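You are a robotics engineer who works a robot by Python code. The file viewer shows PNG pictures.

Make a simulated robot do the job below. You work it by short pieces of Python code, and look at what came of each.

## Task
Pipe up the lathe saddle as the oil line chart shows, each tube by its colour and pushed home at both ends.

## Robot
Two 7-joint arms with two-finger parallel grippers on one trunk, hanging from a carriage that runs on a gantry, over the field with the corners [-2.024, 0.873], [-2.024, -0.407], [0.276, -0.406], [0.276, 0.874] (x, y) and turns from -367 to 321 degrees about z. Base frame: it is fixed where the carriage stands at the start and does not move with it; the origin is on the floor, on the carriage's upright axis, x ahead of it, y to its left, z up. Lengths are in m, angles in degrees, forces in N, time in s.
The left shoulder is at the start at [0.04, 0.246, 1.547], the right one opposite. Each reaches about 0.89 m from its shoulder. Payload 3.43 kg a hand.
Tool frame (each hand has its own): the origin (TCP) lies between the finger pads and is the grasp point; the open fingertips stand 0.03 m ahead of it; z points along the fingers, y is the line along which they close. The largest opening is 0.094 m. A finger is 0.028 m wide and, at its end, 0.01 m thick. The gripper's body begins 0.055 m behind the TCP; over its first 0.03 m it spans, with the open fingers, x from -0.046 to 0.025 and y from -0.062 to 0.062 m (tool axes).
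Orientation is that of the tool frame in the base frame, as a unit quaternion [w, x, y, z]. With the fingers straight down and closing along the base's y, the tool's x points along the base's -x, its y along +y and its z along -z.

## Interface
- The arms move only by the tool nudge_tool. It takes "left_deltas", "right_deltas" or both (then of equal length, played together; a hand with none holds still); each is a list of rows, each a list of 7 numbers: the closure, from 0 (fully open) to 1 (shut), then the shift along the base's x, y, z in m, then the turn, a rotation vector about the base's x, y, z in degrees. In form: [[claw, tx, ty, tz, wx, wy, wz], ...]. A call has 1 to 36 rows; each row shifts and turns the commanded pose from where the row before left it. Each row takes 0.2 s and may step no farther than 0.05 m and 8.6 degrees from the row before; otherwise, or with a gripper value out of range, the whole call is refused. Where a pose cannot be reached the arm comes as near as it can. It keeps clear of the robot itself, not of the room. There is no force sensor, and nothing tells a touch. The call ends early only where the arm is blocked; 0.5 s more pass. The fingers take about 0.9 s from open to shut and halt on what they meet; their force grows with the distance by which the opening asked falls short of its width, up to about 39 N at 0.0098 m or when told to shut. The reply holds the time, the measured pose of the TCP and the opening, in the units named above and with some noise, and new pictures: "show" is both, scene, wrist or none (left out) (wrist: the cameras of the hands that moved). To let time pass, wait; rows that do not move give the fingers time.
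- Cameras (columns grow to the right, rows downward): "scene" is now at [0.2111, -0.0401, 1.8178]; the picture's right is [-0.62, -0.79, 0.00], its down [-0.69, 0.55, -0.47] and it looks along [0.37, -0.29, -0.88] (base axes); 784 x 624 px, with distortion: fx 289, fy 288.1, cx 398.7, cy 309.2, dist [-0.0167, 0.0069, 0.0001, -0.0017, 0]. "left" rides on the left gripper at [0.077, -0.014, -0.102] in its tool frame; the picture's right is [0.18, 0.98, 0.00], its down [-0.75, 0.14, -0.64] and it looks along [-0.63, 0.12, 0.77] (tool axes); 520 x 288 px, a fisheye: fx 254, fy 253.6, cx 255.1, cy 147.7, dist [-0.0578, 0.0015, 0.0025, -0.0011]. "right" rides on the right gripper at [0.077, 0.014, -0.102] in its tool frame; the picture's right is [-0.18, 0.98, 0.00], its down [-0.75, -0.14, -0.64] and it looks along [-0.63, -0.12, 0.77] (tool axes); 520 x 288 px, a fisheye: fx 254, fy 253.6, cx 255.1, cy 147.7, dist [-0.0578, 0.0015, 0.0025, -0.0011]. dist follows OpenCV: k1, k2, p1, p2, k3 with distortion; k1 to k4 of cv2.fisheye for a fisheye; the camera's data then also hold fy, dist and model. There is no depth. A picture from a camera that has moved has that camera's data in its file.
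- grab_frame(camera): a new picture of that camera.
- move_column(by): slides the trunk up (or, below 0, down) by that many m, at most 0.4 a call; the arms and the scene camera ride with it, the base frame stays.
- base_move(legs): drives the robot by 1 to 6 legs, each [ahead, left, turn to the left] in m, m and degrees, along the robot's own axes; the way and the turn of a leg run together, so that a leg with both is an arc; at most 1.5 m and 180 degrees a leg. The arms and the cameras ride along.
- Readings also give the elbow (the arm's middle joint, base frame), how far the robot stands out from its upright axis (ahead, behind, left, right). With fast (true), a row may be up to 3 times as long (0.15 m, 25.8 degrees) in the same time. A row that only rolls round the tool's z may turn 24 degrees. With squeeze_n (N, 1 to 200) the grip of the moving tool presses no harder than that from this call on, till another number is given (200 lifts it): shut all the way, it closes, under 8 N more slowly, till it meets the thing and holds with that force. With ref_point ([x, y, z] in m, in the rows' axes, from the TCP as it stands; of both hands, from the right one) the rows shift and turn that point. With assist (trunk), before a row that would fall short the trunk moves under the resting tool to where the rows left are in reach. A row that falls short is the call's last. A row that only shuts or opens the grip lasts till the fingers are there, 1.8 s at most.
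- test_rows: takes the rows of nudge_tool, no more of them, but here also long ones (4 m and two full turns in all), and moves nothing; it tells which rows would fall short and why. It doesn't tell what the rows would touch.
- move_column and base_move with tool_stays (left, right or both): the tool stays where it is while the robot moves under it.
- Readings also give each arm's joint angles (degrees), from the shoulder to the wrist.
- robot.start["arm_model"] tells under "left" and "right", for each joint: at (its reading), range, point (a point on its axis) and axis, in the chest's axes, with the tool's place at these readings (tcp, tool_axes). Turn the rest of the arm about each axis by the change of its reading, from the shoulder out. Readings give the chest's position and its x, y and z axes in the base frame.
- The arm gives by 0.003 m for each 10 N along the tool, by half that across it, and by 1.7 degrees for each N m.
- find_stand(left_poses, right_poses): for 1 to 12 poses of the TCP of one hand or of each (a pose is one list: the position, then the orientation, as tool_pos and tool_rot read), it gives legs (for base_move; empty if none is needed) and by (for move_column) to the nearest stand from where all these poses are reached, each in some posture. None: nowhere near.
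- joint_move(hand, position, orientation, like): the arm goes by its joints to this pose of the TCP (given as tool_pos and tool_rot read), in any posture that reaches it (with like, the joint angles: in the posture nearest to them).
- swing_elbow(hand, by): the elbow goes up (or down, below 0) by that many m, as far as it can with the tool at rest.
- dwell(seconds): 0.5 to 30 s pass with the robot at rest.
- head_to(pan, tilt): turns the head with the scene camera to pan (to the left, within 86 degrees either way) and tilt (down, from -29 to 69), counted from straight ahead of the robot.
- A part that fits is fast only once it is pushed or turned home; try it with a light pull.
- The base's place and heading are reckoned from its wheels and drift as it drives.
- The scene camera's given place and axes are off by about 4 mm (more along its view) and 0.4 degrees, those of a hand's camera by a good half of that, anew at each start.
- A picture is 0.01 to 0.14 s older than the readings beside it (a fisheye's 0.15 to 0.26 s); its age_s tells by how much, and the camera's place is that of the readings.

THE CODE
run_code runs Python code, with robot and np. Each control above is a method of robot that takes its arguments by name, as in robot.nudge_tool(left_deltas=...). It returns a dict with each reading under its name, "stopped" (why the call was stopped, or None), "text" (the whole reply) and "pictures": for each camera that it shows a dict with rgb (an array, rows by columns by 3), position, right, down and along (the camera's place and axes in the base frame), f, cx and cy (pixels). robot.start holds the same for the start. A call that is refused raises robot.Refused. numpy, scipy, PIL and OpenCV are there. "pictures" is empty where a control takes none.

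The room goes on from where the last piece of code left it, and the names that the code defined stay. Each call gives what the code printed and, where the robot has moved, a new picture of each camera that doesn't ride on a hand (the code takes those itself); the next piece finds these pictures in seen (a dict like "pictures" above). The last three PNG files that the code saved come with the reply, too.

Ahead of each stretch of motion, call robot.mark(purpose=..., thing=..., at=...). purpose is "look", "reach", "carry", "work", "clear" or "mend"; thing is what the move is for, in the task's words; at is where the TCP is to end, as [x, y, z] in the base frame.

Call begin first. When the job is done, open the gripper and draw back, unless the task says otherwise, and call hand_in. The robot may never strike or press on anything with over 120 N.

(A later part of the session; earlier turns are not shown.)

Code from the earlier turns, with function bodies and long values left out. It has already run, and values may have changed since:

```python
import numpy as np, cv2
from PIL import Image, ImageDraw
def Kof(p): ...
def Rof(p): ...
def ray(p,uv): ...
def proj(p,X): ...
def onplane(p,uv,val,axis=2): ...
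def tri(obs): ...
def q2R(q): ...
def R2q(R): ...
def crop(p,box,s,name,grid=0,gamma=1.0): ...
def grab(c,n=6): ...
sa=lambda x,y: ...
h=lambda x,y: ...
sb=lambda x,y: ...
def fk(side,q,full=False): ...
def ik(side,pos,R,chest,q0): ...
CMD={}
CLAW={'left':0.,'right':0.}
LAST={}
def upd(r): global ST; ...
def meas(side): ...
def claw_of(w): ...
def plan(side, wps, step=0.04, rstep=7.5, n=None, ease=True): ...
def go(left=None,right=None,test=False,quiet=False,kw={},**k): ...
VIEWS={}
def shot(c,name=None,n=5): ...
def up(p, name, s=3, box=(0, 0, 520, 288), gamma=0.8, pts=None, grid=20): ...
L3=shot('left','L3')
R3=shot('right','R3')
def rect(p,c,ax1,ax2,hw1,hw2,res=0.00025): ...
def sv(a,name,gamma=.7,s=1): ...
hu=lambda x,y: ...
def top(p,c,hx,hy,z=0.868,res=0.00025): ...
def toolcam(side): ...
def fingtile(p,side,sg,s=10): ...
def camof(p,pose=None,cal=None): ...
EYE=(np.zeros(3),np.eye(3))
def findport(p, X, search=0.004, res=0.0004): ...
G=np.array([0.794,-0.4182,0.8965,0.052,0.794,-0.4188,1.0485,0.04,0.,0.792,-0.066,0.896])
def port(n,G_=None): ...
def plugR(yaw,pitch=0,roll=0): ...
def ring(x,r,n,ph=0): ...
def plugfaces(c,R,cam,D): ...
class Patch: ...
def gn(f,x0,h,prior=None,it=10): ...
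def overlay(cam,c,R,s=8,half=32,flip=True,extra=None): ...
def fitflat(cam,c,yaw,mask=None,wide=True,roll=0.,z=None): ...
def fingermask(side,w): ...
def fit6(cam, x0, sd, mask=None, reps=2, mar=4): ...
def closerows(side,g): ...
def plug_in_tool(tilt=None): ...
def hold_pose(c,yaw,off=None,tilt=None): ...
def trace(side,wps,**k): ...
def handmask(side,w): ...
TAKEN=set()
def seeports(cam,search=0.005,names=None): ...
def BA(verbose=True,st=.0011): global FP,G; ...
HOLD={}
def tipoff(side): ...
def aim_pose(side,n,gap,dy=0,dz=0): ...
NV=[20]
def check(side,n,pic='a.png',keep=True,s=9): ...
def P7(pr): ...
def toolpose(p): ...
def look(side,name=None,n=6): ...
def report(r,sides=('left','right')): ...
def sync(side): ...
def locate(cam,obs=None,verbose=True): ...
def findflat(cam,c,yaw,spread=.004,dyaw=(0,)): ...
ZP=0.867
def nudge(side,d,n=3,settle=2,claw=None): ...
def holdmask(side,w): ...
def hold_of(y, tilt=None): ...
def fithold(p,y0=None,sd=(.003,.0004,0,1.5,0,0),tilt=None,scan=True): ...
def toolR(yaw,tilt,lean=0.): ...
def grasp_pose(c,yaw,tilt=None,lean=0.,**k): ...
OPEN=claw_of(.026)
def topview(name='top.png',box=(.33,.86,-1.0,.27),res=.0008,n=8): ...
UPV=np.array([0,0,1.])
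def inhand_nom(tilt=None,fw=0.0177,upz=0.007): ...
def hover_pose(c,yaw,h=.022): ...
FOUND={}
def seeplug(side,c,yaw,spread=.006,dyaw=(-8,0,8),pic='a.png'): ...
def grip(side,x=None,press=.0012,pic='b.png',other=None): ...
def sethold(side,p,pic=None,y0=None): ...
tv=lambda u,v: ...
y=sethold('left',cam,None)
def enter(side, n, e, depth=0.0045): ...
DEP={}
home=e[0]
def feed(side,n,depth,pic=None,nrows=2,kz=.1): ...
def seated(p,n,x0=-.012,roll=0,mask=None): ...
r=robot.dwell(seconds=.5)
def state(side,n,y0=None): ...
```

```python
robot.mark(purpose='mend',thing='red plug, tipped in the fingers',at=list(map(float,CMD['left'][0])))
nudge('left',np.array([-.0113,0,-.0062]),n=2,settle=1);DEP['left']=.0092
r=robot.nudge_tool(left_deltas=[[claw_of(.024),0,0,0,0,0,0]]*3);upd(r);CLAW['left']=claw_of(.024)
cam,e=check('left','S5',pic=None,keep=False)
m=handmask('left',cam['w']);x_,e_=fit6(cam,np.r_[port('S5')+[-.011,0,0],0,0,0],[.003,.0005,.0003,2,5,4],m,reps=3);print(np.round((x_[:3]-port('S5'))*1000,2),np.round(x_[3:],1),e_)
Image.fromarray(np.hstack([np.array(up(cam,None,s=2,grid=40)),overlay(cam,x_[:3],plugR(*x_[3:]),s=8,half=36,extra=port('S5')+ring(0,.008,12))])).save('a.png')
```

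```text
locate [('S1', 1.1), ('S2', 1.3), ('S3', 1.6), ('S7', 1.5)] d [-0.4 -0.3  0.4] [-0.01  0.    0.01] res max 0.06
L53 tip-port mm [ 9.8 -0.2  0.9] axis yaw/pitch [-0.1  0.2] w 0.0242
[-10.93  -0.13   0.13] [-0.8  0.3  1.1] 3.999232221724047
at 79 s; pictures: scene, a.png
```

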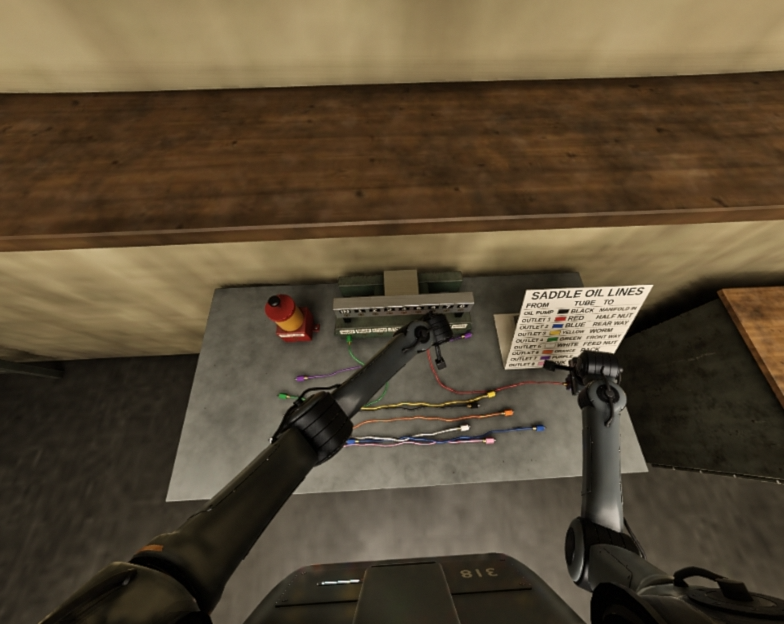

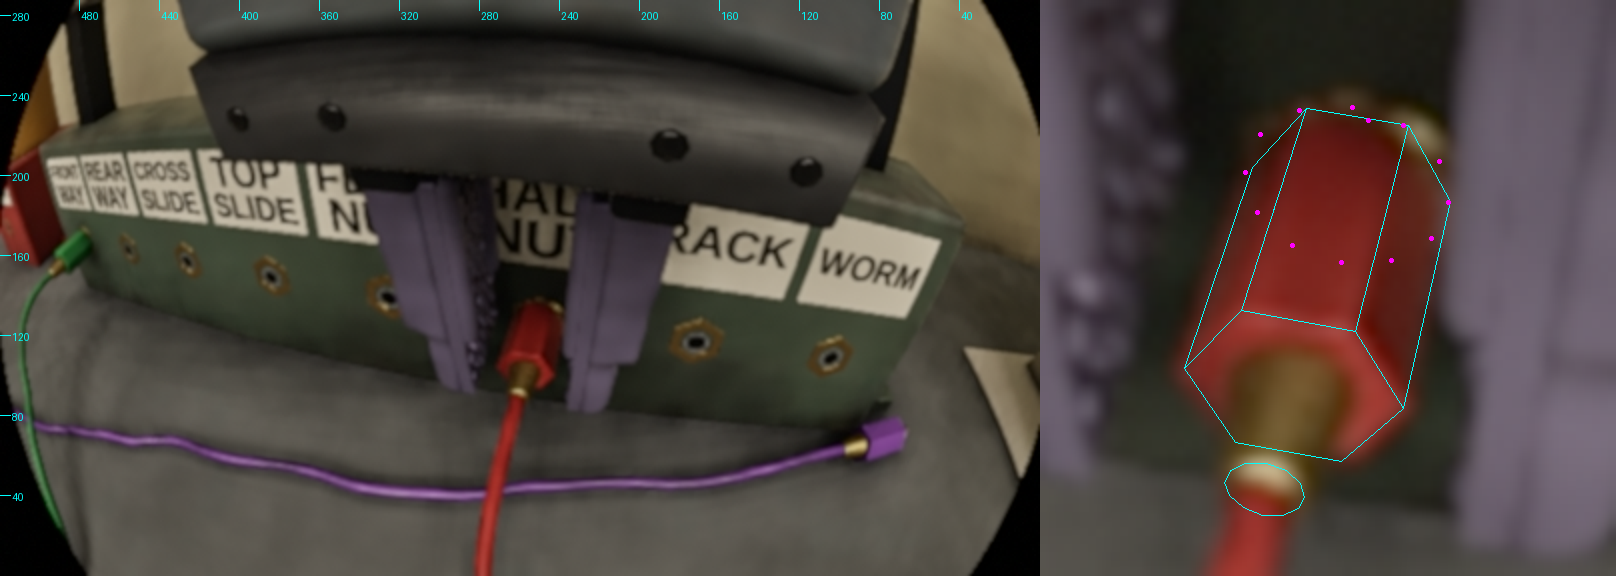

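```python
TAKEN.add('S5');WO=np.array([.0007,-.0003,-.0004])
robot.mark(purpose='clear',thing='red tube',at=[0.74,-0.25,0.95])
t,R=CMD['left'];HOLD['left']=hold_of([0,0,-.001,0,0,0]);a=aim_pose('left','S0',.012,dz=.024)
wl=[(t+[-.02,0,.025],R),grasp_pose((.72,-.40,.955),0),(a[0]+[-.012,-.005,.008],a[1]),a]
sync('right');hr=grasp_pose((.60,-.935,ZP+.001),-100,lean=3,fw=.011,upz=.0032)
wr=[(hr[0]+[0,0,.025],hr[1]),hr]
go(left=wl,right=wr,step=.03,settle=2)
cam,e=check('left','S0',pic=None,keep=False)
def seatfit(cam,n,pic=None):
    m=handmask(cam['cam'],cam['w']);best=None
    for d in(-.0125,-.011):
        x_,e_=fit6(cam,np.r_[port(n)+[d,0,0],0,0,0],[.003,.0005,.0002,2,3,25],m,reps=3)
        if best is None or e_<best[1]: best=(x_,e_)
    x_,e_=best;print('seat',n,np.round((x_[:3]-port(n))*1000,2),np.round(x_[3:],1),round(e_,2))
    if pic: Image.fromarray(np.hstack([np.array(up(cam,None,s=2,grid=40)),overlay(cam,x_[:3],plugR(*x_[3:]),s=8,half=36,extra=port(n)+ring(0,.008,12))])).save(pic)
    return x_
seatfit(cam,'S0','a.png');c,x_,e_=seated(VIEWS['L%d'%NV[0]],'S5');print('red from the side',np.round((x_[:3]-port('S5'))*1000,2))
S=topview()
```

```text
left t 81.6 pos [ 0.7443 -0.2406  0.9485] err mm [ 0.6  0.8 -0.8] rot [0.1 0.3 0.3] w 0.0242 q [13, 15, -29, 81, -39, -69, 67]
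right t 81.6 pos [ 0.6007 -0.931   0.8981] err mm [ 1.3 -1.4  0.9] rot [ 0.  -0.3  0.4] w 0.0124 q [-7, 13, 25, 78, -6, -71, 82]
locate [('S2', 1.6), ('S3', 1.5), ('S4', 1.3)] d [-0.5 -0.3 -0.4] [ 0.02  0.01 -0.02] res max 0.03
L54 tip-port mm [-11.9   0.5  24.3] axis yaw/pitch [ 0.4 -0.2] w 0.0242
seat S0 [-11.54   0.1    0.02] [ 1.3 -1.3  0.4] 3.08
red from the side [-11.64  -0.25   0.17]
at 82 s; pictures: scene, a.png, top.png
```

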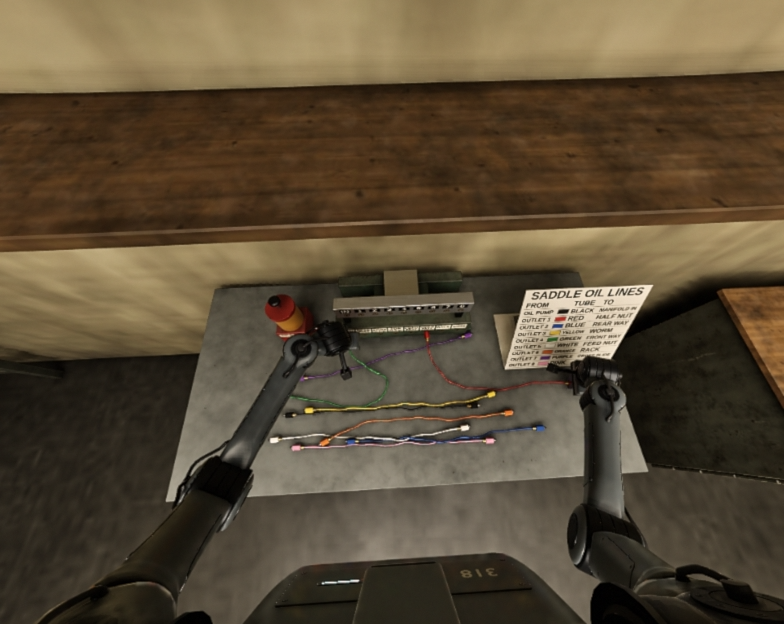

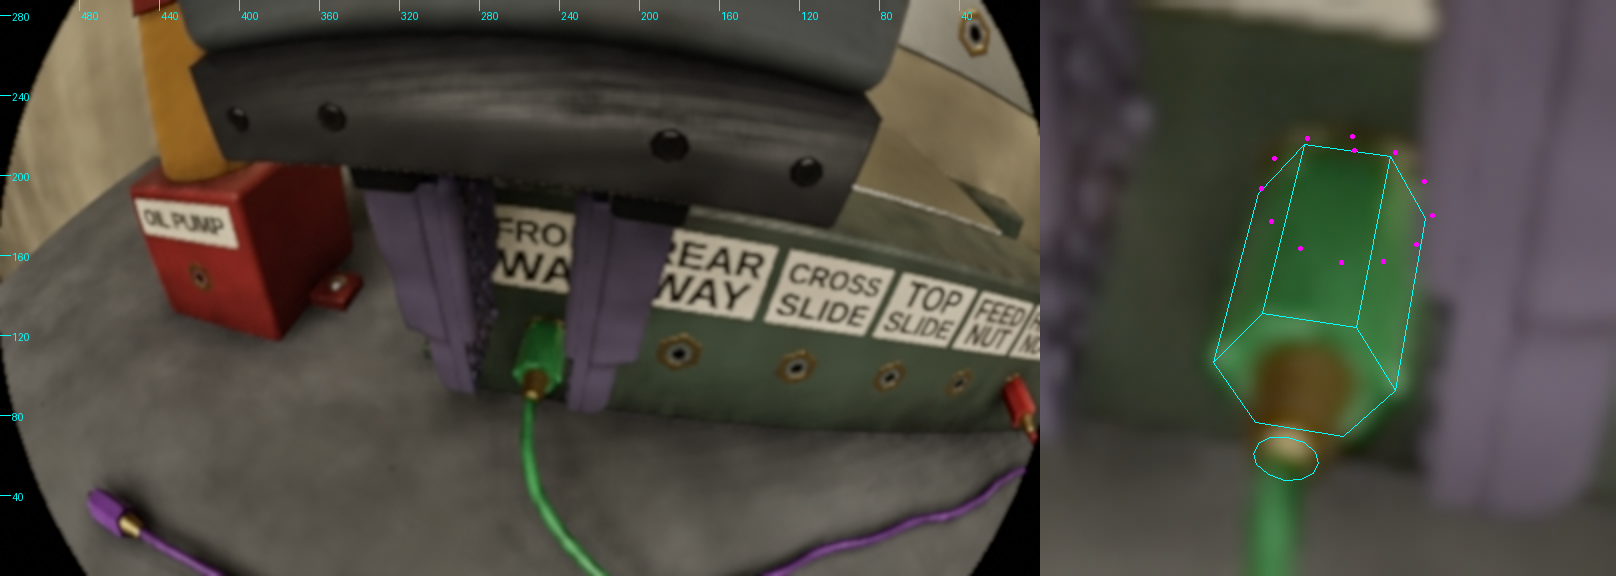

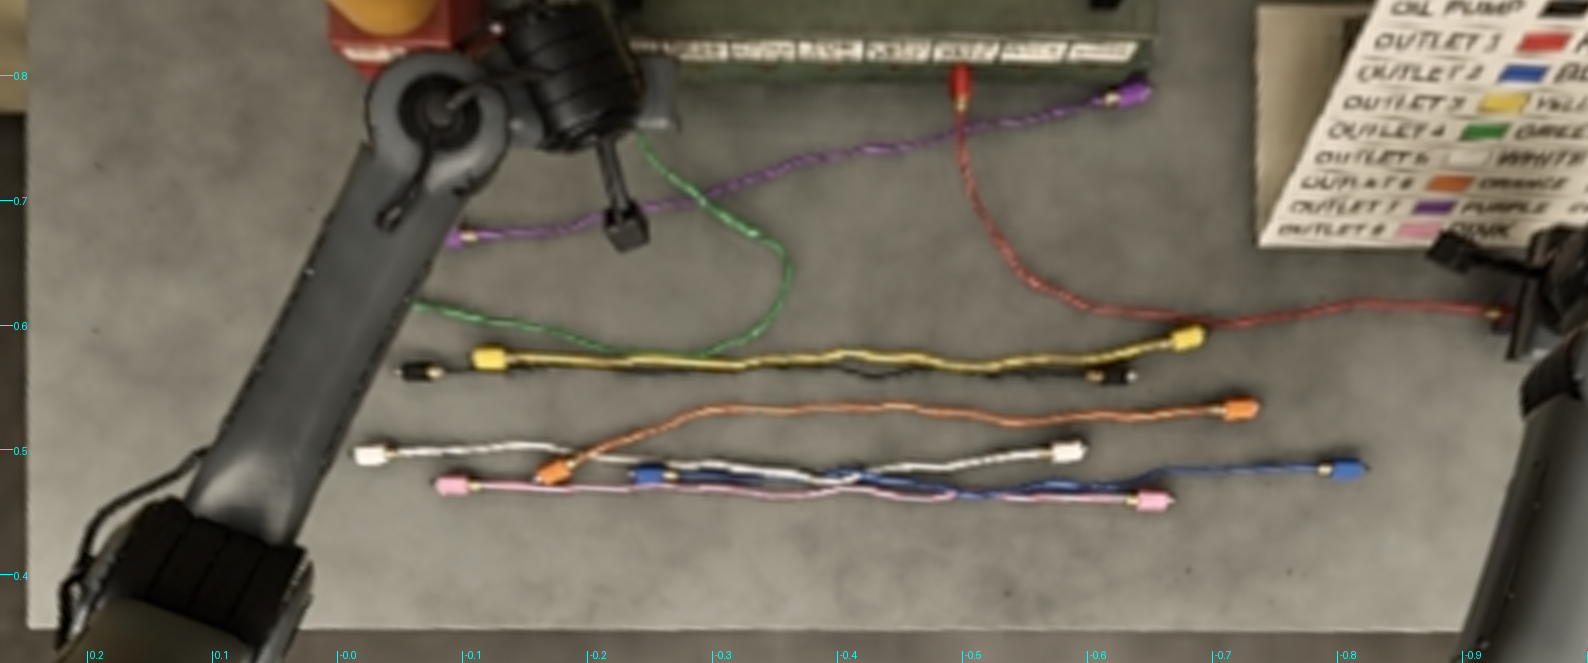

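```python
robot.mark(purpose='work',thing='green tube into FRONT WAY',at=list(map(float,aim_pose('left','S0',-.008)[0])))
HOLD['left']=hold_of([0,0,.001,0,0,0])   # seat the plug a little deeper between the pads
a=aim_pose('left','S0',-.0075);hr2=(hr[0]+[.004,-.024,0],hr[1])
go(left=[(a[0]+[-.003,0,.01],a[1]),a],right=[(hr2[0]+[0,0,.001],hr2[1])],step=.01,settle=1)
cam,e=check('left','S0',pic=None,keep=False)
d=np.array([.0075,0,0])-e;d[np.abs(d)<.0006]=0
r=robot.nudge_tool(left_deltas=[[CLAW['left'],*map(float,d),0,0,0],[1.,0,0,0,0,0,0]],right_deltas=[[OPEN,0,0,0,0,0,0]]*2);upd(r);CLAW.update(left=1.,right=OPEN);print(r['left_grip_width'],r['right_grip_width'])
nudge('left',np.array([.009,0,.004]),n=3,settle=2)
cam,e=check('left','S0',pic=None,keep=False)
nudge('left',np.array([.002,0,.001]),n=1,settle=2)
cam,e=check('left','S0',pic=None,keep=False)
nudge('left',np.array([-.0135,0,-.0062]),n=3,settle=2)
cam,e=check('left','S0',keep=False)
```

```text
left t 83.0 pos [ 0.7626 -0.2415  0.9237] err mm [-0.6 -0.1  0.4] rot [0.1 0.3 0.3] w 0.0242 q [17, 15, -33, 73, -34, -64, 64]
right t 83.0 pos [ 0.6048 -0.9535  0.8989] err mm [1.4 0.1 0.7] rot [ 0.  -0.3  0.4] w 0.0124 q [-4, 15, 28, 74, -7, -70, 80]
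locate [('S2', 1.6), ('S3', 1.4), ('S4', 1.2)] d [-0.3  0.2 -0.3] [ 0.04  0.   -0.04] res max 0.08
L55 tip-port mm [ 6.4  0.8 -0.1] axis yaw/pitch [ 0.4 -0.2] w 0.0242
0.0144 0.0264
locate [('S1', 1.7), ('S2', 1.6), ('S3', 1.4), ('S4', 1.2)] d [-0.9  0.6 -0.7] [ 0.03  0.01 -0.03] res max 0.06
L56 tip-port mm [ 8.6 -0.2 -0.1] axis yaw/pitch [-0.2 -1.2] w 0.0144
locate [('S1', 1.7), ('S2', 1.5), ('S3', 1.5), ('S4', 1.3)] d [-1.9  0.7  0.4] [ 0.04  0.   -0.13] res max 0.13
L57 tip-port mm [ 8.3 -0.2 -0. ] axis yaw/pitch [-0.2 -1.1] w 0.0144
locate [('S1', 1.6), ('S2', 1.5), ('S3', 1.5), ('S4', 1.2)] d [-0.4  0.1 -0.6] [ 0.03  0.   -0.01] res max 0.05
L58 tip-port mm [ 8.7 -0.3 -0.3] axis yaw/pitch [0.2 0.6] w 0.0144
at 87 s; pictures: scene, a.png
```

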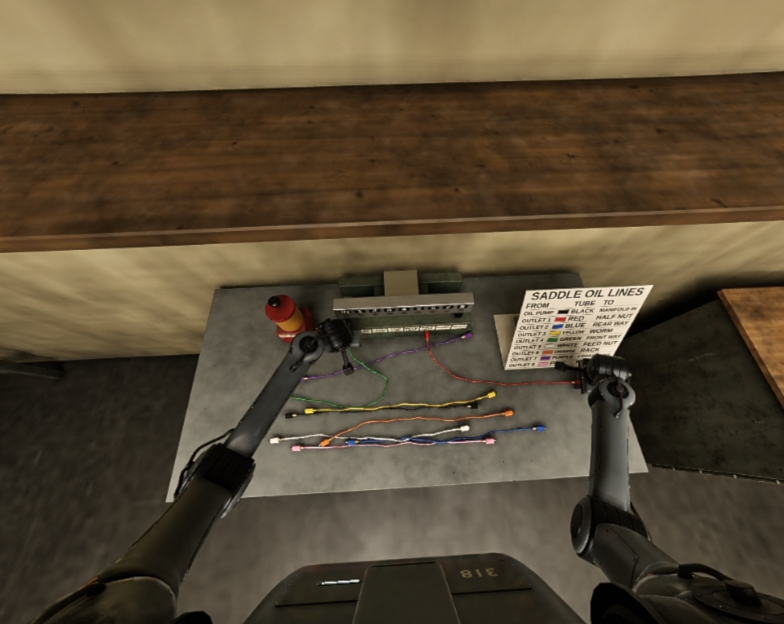

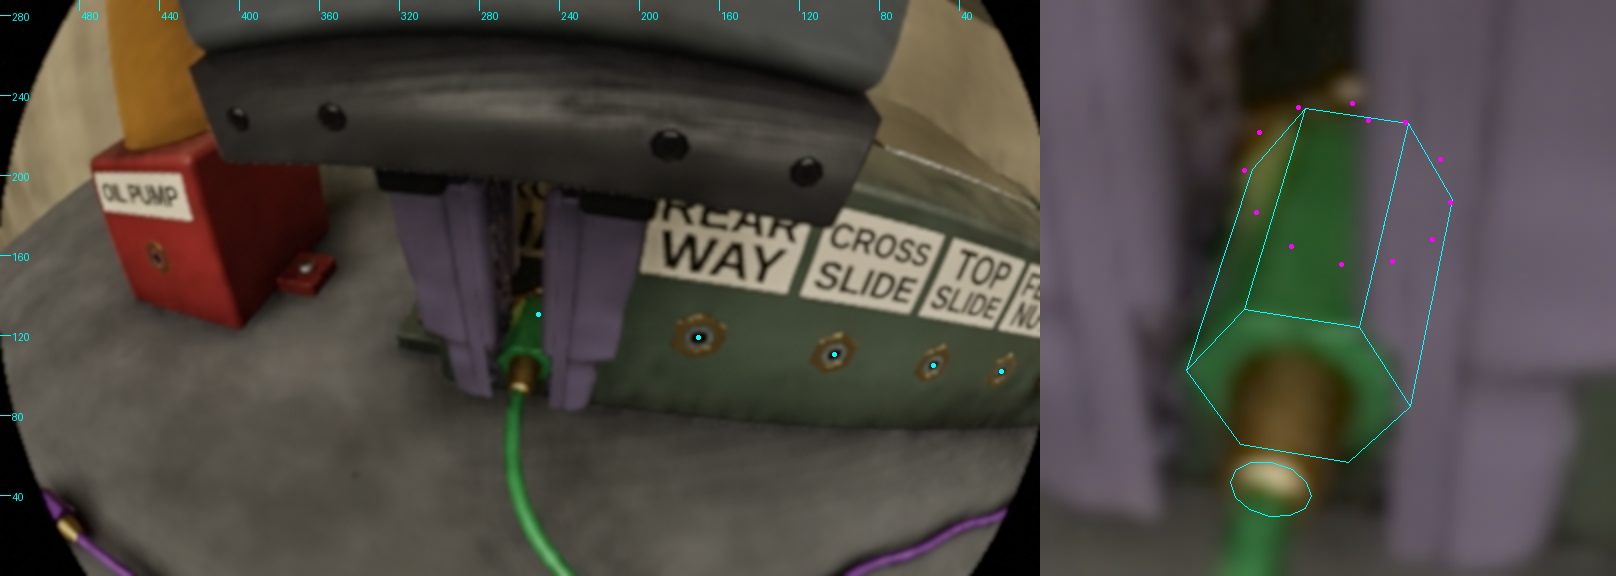

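```python
def release(side,n,ease=(.0025,0,.001),pic=None):
    c=claw_of(.024);r=robot.nudge_tool(**{side+'_deltas':[[1.,*ease,0,0,0],[c,0,0,0,0,0,0],[c,0,0,0,0,0,0]]});upd(r);CLAW[side]=c
    TAKEN.add(n);cam,e=check(side,n,pic=None,keep=False);return seatfit(cam,n,pic)
robot.mark(purpose='clear',thing='green tube',at=[0.74,-0.24,0.95])
release('left','S0')
pL=np.array([.663,-.093,ZP]);hv=hover_pose(pL,84,.024);t,R=CMD['left'];sync('right');t2,R2=CMD['right']
robot.mark(purpose='reach',thing='purple tube',at=list(map(float,hv[0])))
wl=[(t+[-.02,0,.025],R),grasp_pose((.69,-.16,.94),40),(hv[0]+[0,-.003,.015],hv[1]),(hv[0],hv[1],claw_of(.028))]
wr=[(t2+[0,.01,.04],R2),grasp_pose((.60,-.78,.95),-85),grasp_pose((.62,-.62,.95),-72)]
go(left=wl,right=wr,settle=2)
x=seeplug('left',pL,84,spread=.004,dyaw=(0,))
```

```text
locate [('S2', 1.6), ('S3', 1.4), ('S4', 1.3)] d [-0.1  1.4 -1.2] [ 0.04  0.   -0.01] res max 0.06
L59 tip-port mm [ 7.4 -0.1 -1.7] axis yaw/pitch [0.2 0.1] w 0.0246
seat S0 [-11.2   -0.26  -0.25] [-0.1 -0.3  0.9] 3.41
left t 91.3 pos [ 0.664 -0.106  0.918] err mm [ 2.2 -1.2  1.5] rot [-0.2  0.1 -0.4] w 0.0273 q [-2, 15, -17, 88, -3, -84, 104]
right t 91.3 pos [ 0.6154 -0.6084  0.9753] err mm [-0.9  0.3 -0.2] rot [ 0.1  0.  -0.1] w 0.0264 q [-9, 20, -26, 106, 1, -92, 100]
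plug [ 0.663  -0.0858  0.867  92.3782] fit 1.1 | free pitch/roll [0.4 1.5] 1.06
at 91 s; pictures: scene, a.png
```

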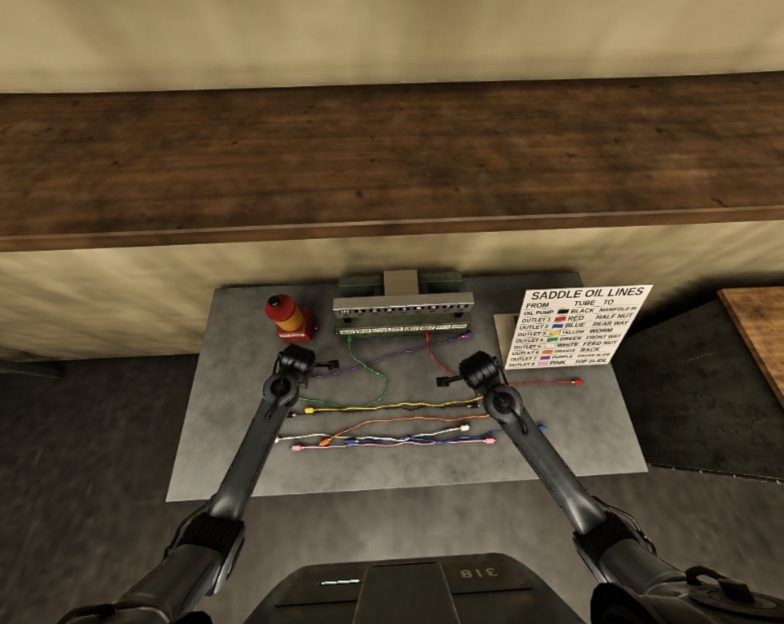

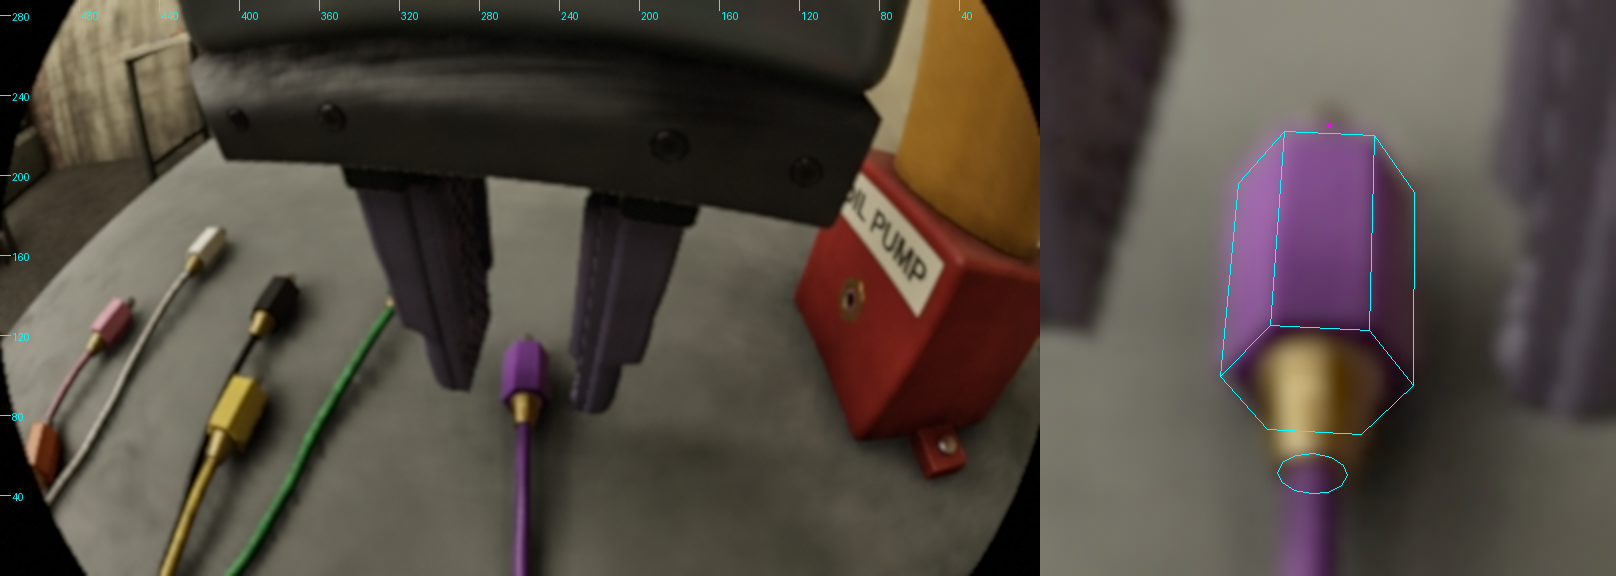

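```python
cam,x=FOUND['left'];g=grasp_pose(np.r_[x[:2],ZP+.0005],x[3]);CMD['left']=cam['tp']
rows,end,_=plan('left',[(g[0]+.008*UPV,g[1]),g],n=3);r=robot.nudge_tool(left_deltas=rows+[[1.,0,0,0,0,0,0]]);upd(r);CMD['left']=end;CLAW['left']=1.;print(r['left_grip_width'])
assert .011<r['left_grip_width']<.017
robot.mark(purpose='carry',thing='purple tube, clear of the saddle',at=[0.50,0.07,0.98])
go(left=[grasp_pose((.65,-.085,.905),95),grasp_pose((.555,-.035,.95),106),grasp_pose((.495,.075,.95),112)],step=.03,settle=1)
S=topview()
```

```text
0.0143
left t 95.8 pos [0.4993 0.0637 0.9767] err mm [-0.2 -0.3  1.2] rot [ 0.4 -0.1 -0.2] w 0.0143 q [-27, 6, 20, 112, 4, -89, 92]
at 96 s; pictures: scene, top.png
```

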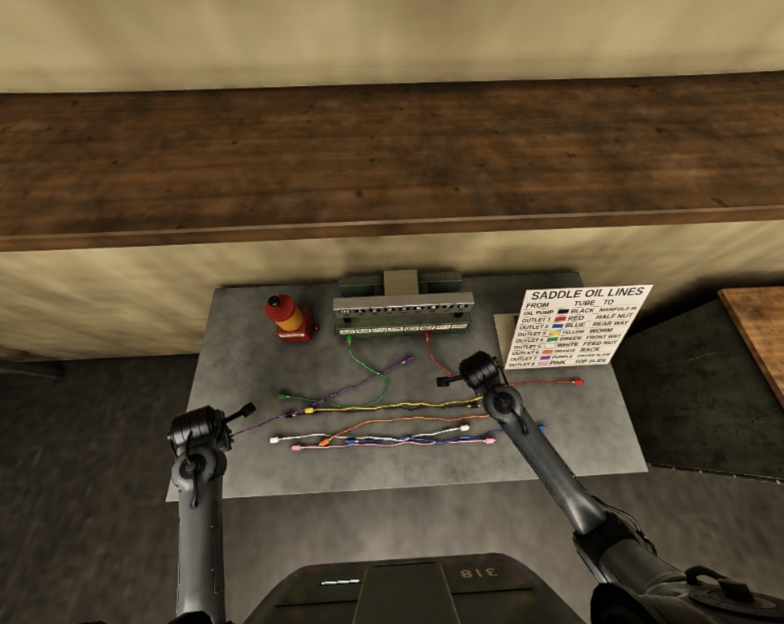

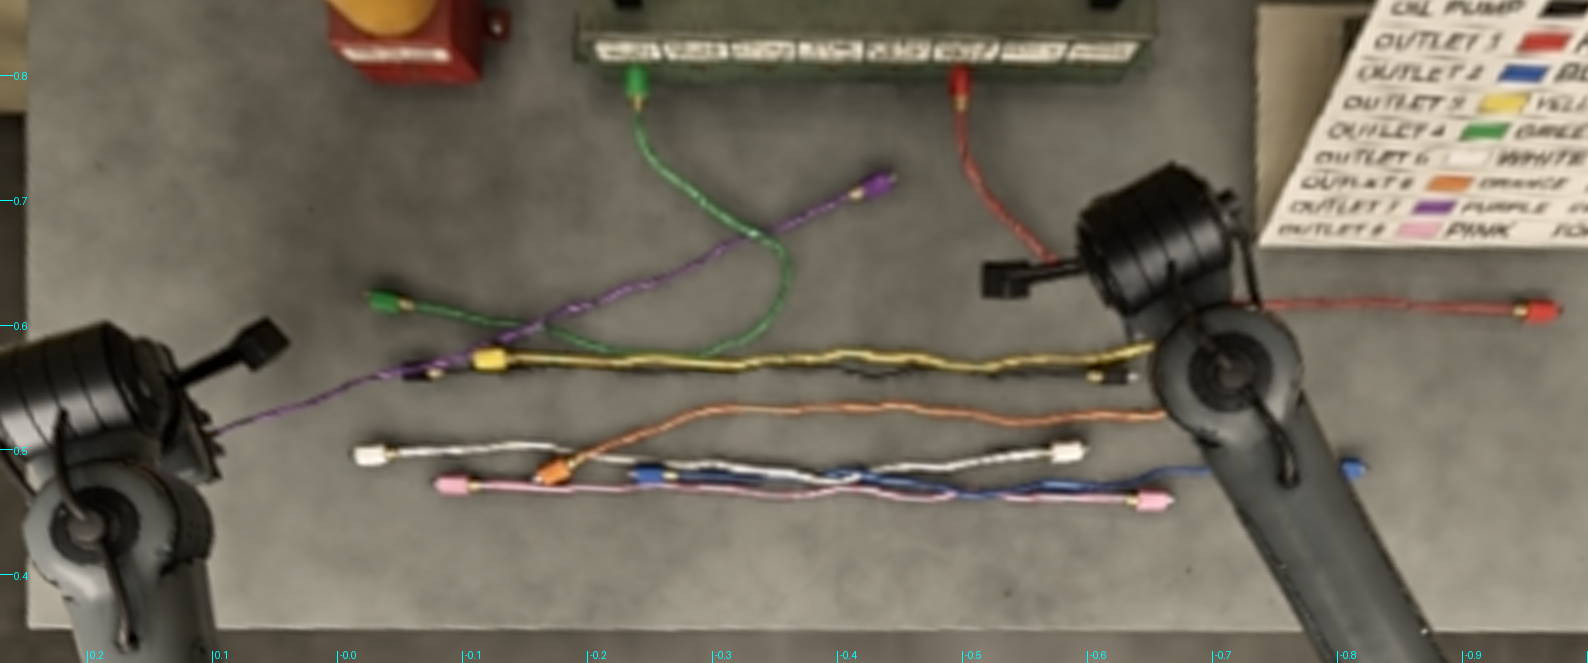

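```python
c=tv(878,183);hv=hover_pose(c,-67,.026)
robot.mark(purpose='reach',thing='purple tube',at=list(map(float,hv[0])))
go(right=[grasp_pose((.675,-.49,.935),-68),(hv[0]+[-.002,-.006,.012],hv[1]),(hv[0],hv[1],claw_of(.028))],settle=2)
x=seeplug('right',c,-67,spread=.005)
```

```text
right t 98.4 pos [ 0.7023 -0.4222  0.9202] err mm [ 0.3 -1.7  1.7] rot [ 0.3 -0.1  0. ] w 0.0424 q [18, 1, -46, 68, -5, -84, 116]
plug [  0.7039  -0.4259   0.867  -66.284 ] fit 1.87 | free pitch/roll [ 1.2 -0.6] 1.8
at 99 s; pictures: scene, a.png
```

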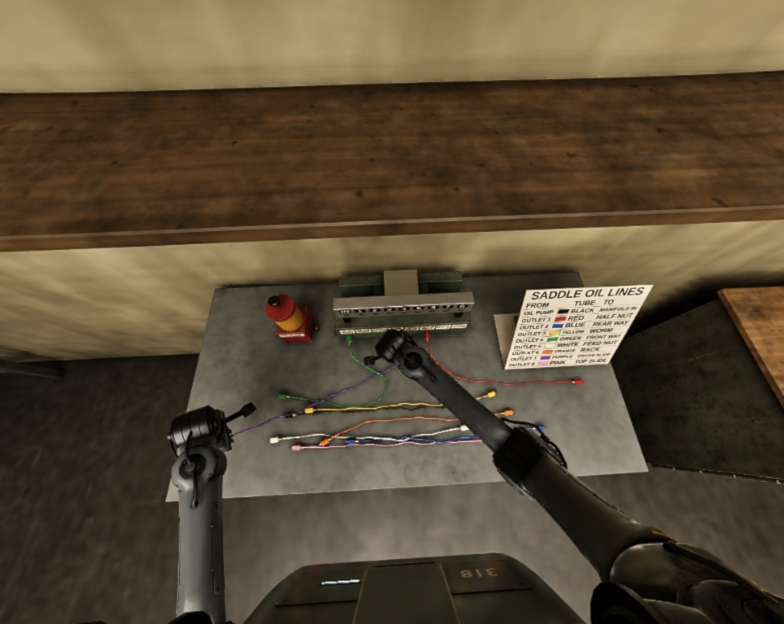

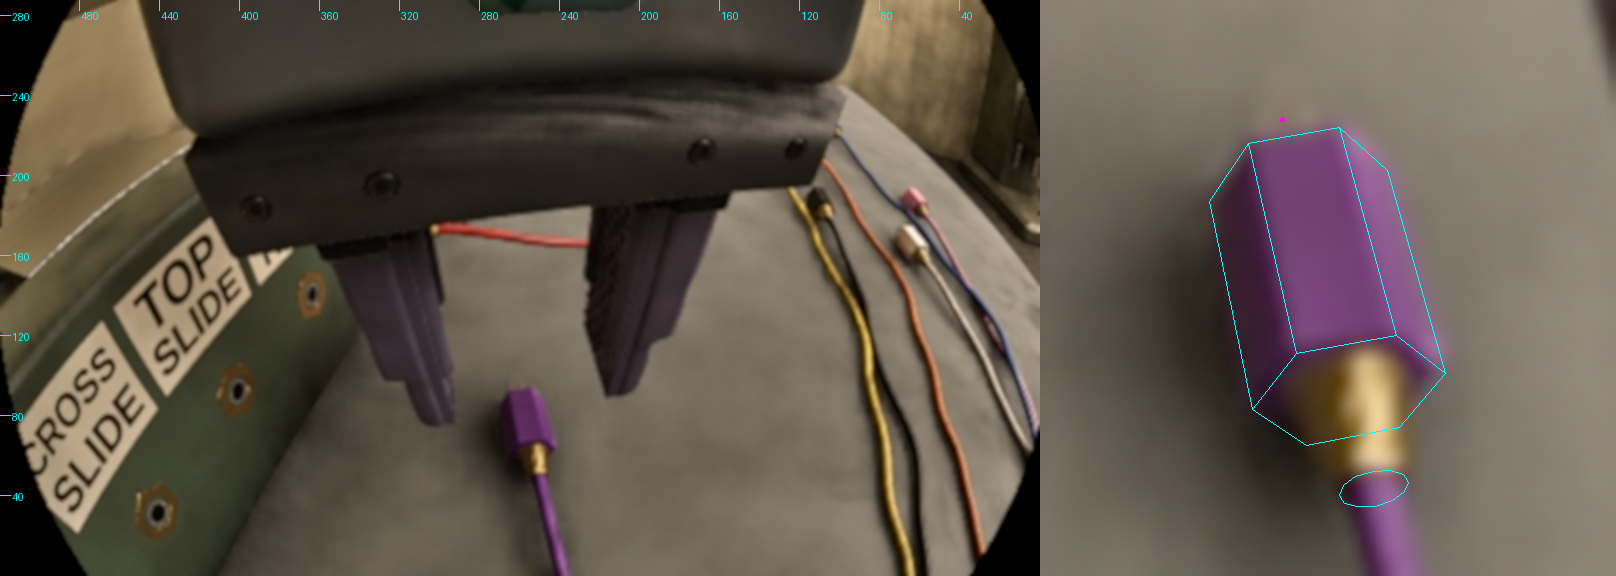

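```python
BIAS={'right':np.array([-.0007,0,-.00065]),'left':np.array([-.0008,0,-.0011])}
lib10=r'''
def tiperr(side,n):
    t,R=CMD[side];return t+R@tipoff(side)-port(n)
def arrive(side,n,pic='a.png'):
    cam,e=check(side,n,pic=None,keep=False);y=sethold(side,cam,None);YH[side]=y
    t,R=cam['tp'];c,Rp=HOLD[side];print('tip-port',np.round(tiperr(side,n)*1000,1))
    if pic: Image.fromarray(np.hstack([np.array(up(cam,None,s=2,pts=[proj(cam,port(n))],grid=40)),overlay(cam,t+R@c,R@Rp,s=8,half=36,extra=port(n)+ring(0,.008,12))])).save(pic)
    return cam
YH={}
def pitchnow(side,cam):
    yy,_=fithold(cam,YH[side],sd=(.003,.0004,0,1.5,4,0),scan=False);return yy[4],yy[0]-YH[side][0]
def insert(side,n,what):
    robot.mark(purpose='work',thing=what,at=list(map(float,aim_pose(side,n,-.008)[0])))
    go(**{side:[aim_pose(side,n,.0013)]},step=.003,settle=2,quiet=True)
    cam,e=check(side,n,pic=None,keep=False)
    for k in range(2):
        if max(abs(e[1]),abs(e[2]))<=.0008 and e[0]>-.0035: break
        nudge(side,np.array([max(-.001-e[0],0),-e[1],-e[2]]),n=1,settle=2);cam,e=check(side,n,pic=None,keep=False)
    p0,_=pitchnow(side,cam)
    assert max(abs(e[1]),abs(e[2]))<=.001
    enter(side,n,e);cam,e=check(side,n,pic='a.png',keep=False);p1,sl=pitchnow(side,cam);print('   pitch',round(p0,1),round(p1,1),'slip',round(sl*1000,1))
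    assert e[0]>.0015 and abs(p1-p0)<3.5,'not entered'
    return home(side,n)
def home(side,n,top=.018,pic='a.png'):
    d=top-DEP[side];dz=.0042
    rows=[[1.,.004,0,.0016,0,0,0]]+[[1.,(d-.004)/3,0,(dz-.0016)/3,0,0,0]]*3+[[1.,0,0,0,0,0,0]]*2
    r=robot.nudge_tool(**{side+'_deltas':rows});upd(r);DEP[side]=top
    if r['stopped'] or 'out of reach' in r['text']: print(r['text']);raise RuntimeError('short')
    cam,e=check(side,n,pic=pic,keep=False);p1,sl=pitchnow(side,cam);print('   pitch',round(p1,1),'slip',round(sl*1000,1));d0=e[0]
    assert e[0]+min(sl,0)>.0068,'not home'
    nudge(side,np.array([d0-.0025-top,0,-dz-.0008]),n=3,settle=2)
    cam,e=check(side,n,pic=pic,keep=False);print('   under light pull moved',round((e[0]-d0)*1000,1))
    assert e[0]>d0-.0007,'came out'
    return release(side,n,pic=pic)
'''
exec(lib10);open('lib10.py','w').write(lib10)
y=grip('right',pic=None)
wr=[grasp_pose((.703,-.42,.892),-62),grasp_pose((.71,-.37,.908),-28),aim_pose('right','S2',.026,dz=.002),aim_pose('right','S2',.006)]
robot.mark(purpose='carry',thing='purple tube to CROSS SLIDE',at=list(map(float,wr[-1][0])))
wl=[grasp_pose((.60,.075,.95),96),grasp_pose((.69,.095,.91),80)]
go(left=wl,right=wr,step=.03,settle=2)
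cam=arrive('right','S2')
```

```text
right t 100.7 pos [ 0.7003 -0.4114  0.8924] err mm [1.2 3.6 1.1] rot [-0.3 -0.1 -0.4] w 0.0145 q [19, -1, -49, 60, -3, -80, 116]
hold fw/left mm [1.4 0.1] yaw 0.7 fit 4.1 | with pitch: fw 1.5 pitch 0.2
left t 104.0 pos [0.687  0.0831 0.9358] err mm [-0.9 -0.2  0.3] rot [-0.1 -0.2  0.4] w 0.0143 q [0, 16, 12, 80, -13, -78, 81]
right t 104.0 pos [ 0.7507 -0.3391  0.925 ] err mm [1.4 2.5 0.1] rot [-0.2 -0.1 -0.1] w 0.0145 q [30, -2, -55, 55, -28, -64, 79]
locate [('S4', 1.5), ('S6', 1.1), ('S7', 0.9)] d [-0.3 -0.3 -0.7] [-0.02  0.01  0.05] res max 0.23
R62 tip-port mm [-5.1  1.5 -0.5] axis yaw/pitch [0.2 0.1] w 0.0145
hold fw/left mm [ 2.5 -0. ] yaw -2.1 fit 5.1 | with pitch: fw 1.8 pitch -2.3
tip-port [-4.1  1.5 -0.5]
at 104 s; pictures: scene, a.png
```

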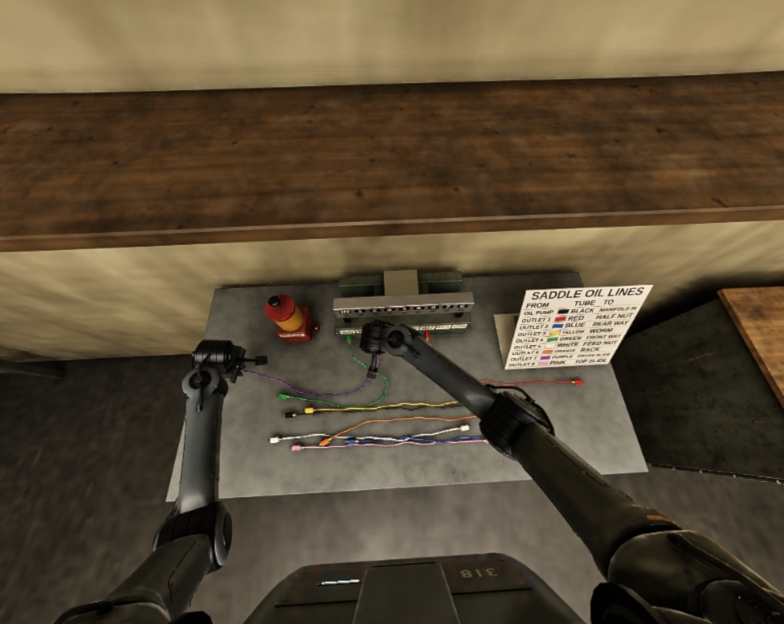

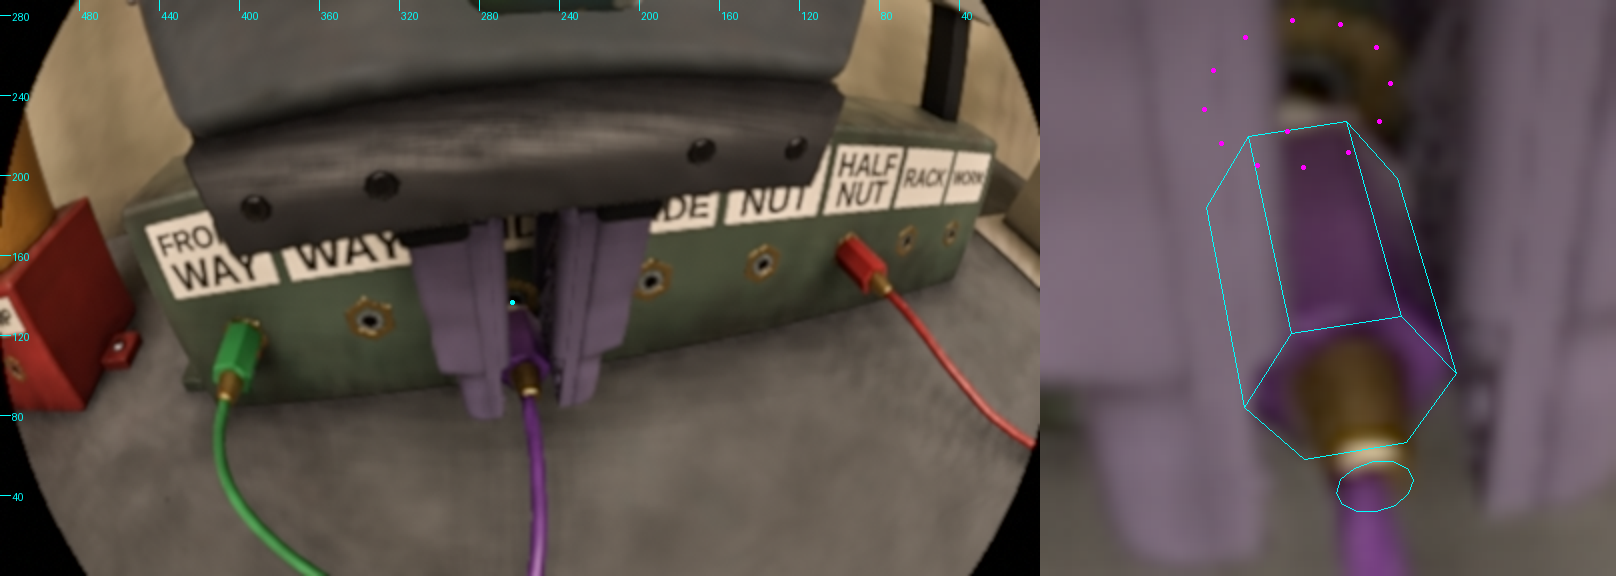

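```python
def handmask(side,w):
    c=camof(L3 if side=='left' else R3,EYE);m=np.ones((288,520),np.uint8)
    for sg in(1,-1):
        y0=sg*(w/2+0.0003)
        for (za,zb,t,hx) in((0.0305,0.005,0.011,0.014),(0.008,-0.055,0.0165,0.0145)):
            V=proj(c,[(x,y,z) for x in(-hx,hx) for y in(y0,y0+sg*t) for z in(za,zb)])
            cv2.fillConvexPoly(m,cv2.convexHull(np.round(V*16).astype(np.int32)),0,shift=4)
    poly={'left':[(103,173),(410,206),(428,255),(432,288),(55,288),(76,222)],'right':[(402,158),(113,194),(96,238),(80,288),(452,288),(428,205)]}[side]
    cv2.fillPoly(m,[np.array(poly,np.int32)],0);m=cv2.erode(m,np.ones((3,3),np.uint8))
    yy,xx=np.mgrid[:288,:520];m[np.hypot(xx-255,yy-148)>248]=0
    return m>0
rows_=[]
for v in('L3','L36','L54','R62','R27'):
    p=VIEWS[v];c=camof(p,p['tp']);c['rgb']=c['rgb']*(.5+.5*handmask(p['cam'],p['w']))[...,None]
    rows_.append(rect(c,(G[0],G[1],G[2]+.024),(-G[8],-1,0),(0,0,-1),.21,.026,.00027))
p=VIEWS['L2'];rows_.append(rect(camof(p,p['tp']),(G[4],G[5],G[6]+.008),(-G[8],-1,0),(0,0,-1),.21,.026,.00027))
p=VIEWS['L1'];rows_.append(rect(camof(p,p['tp']),(G[4],G[5],G[6]+.02),(-G[8],-1,0),(0,0,-1),.21,.03,.00027))
sv(np.vstack(rows_),'a.png');print([r_.shape for r_ in rows_])
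```

```text
[(193, 1556, 3), (193, 1556, 3), (193, 1556, 3), (193, 1556, 3), (193, 1556, 3), (193, 1556, 3), (223, 1556, 3)]
at 104 s; pictures: a.png
```

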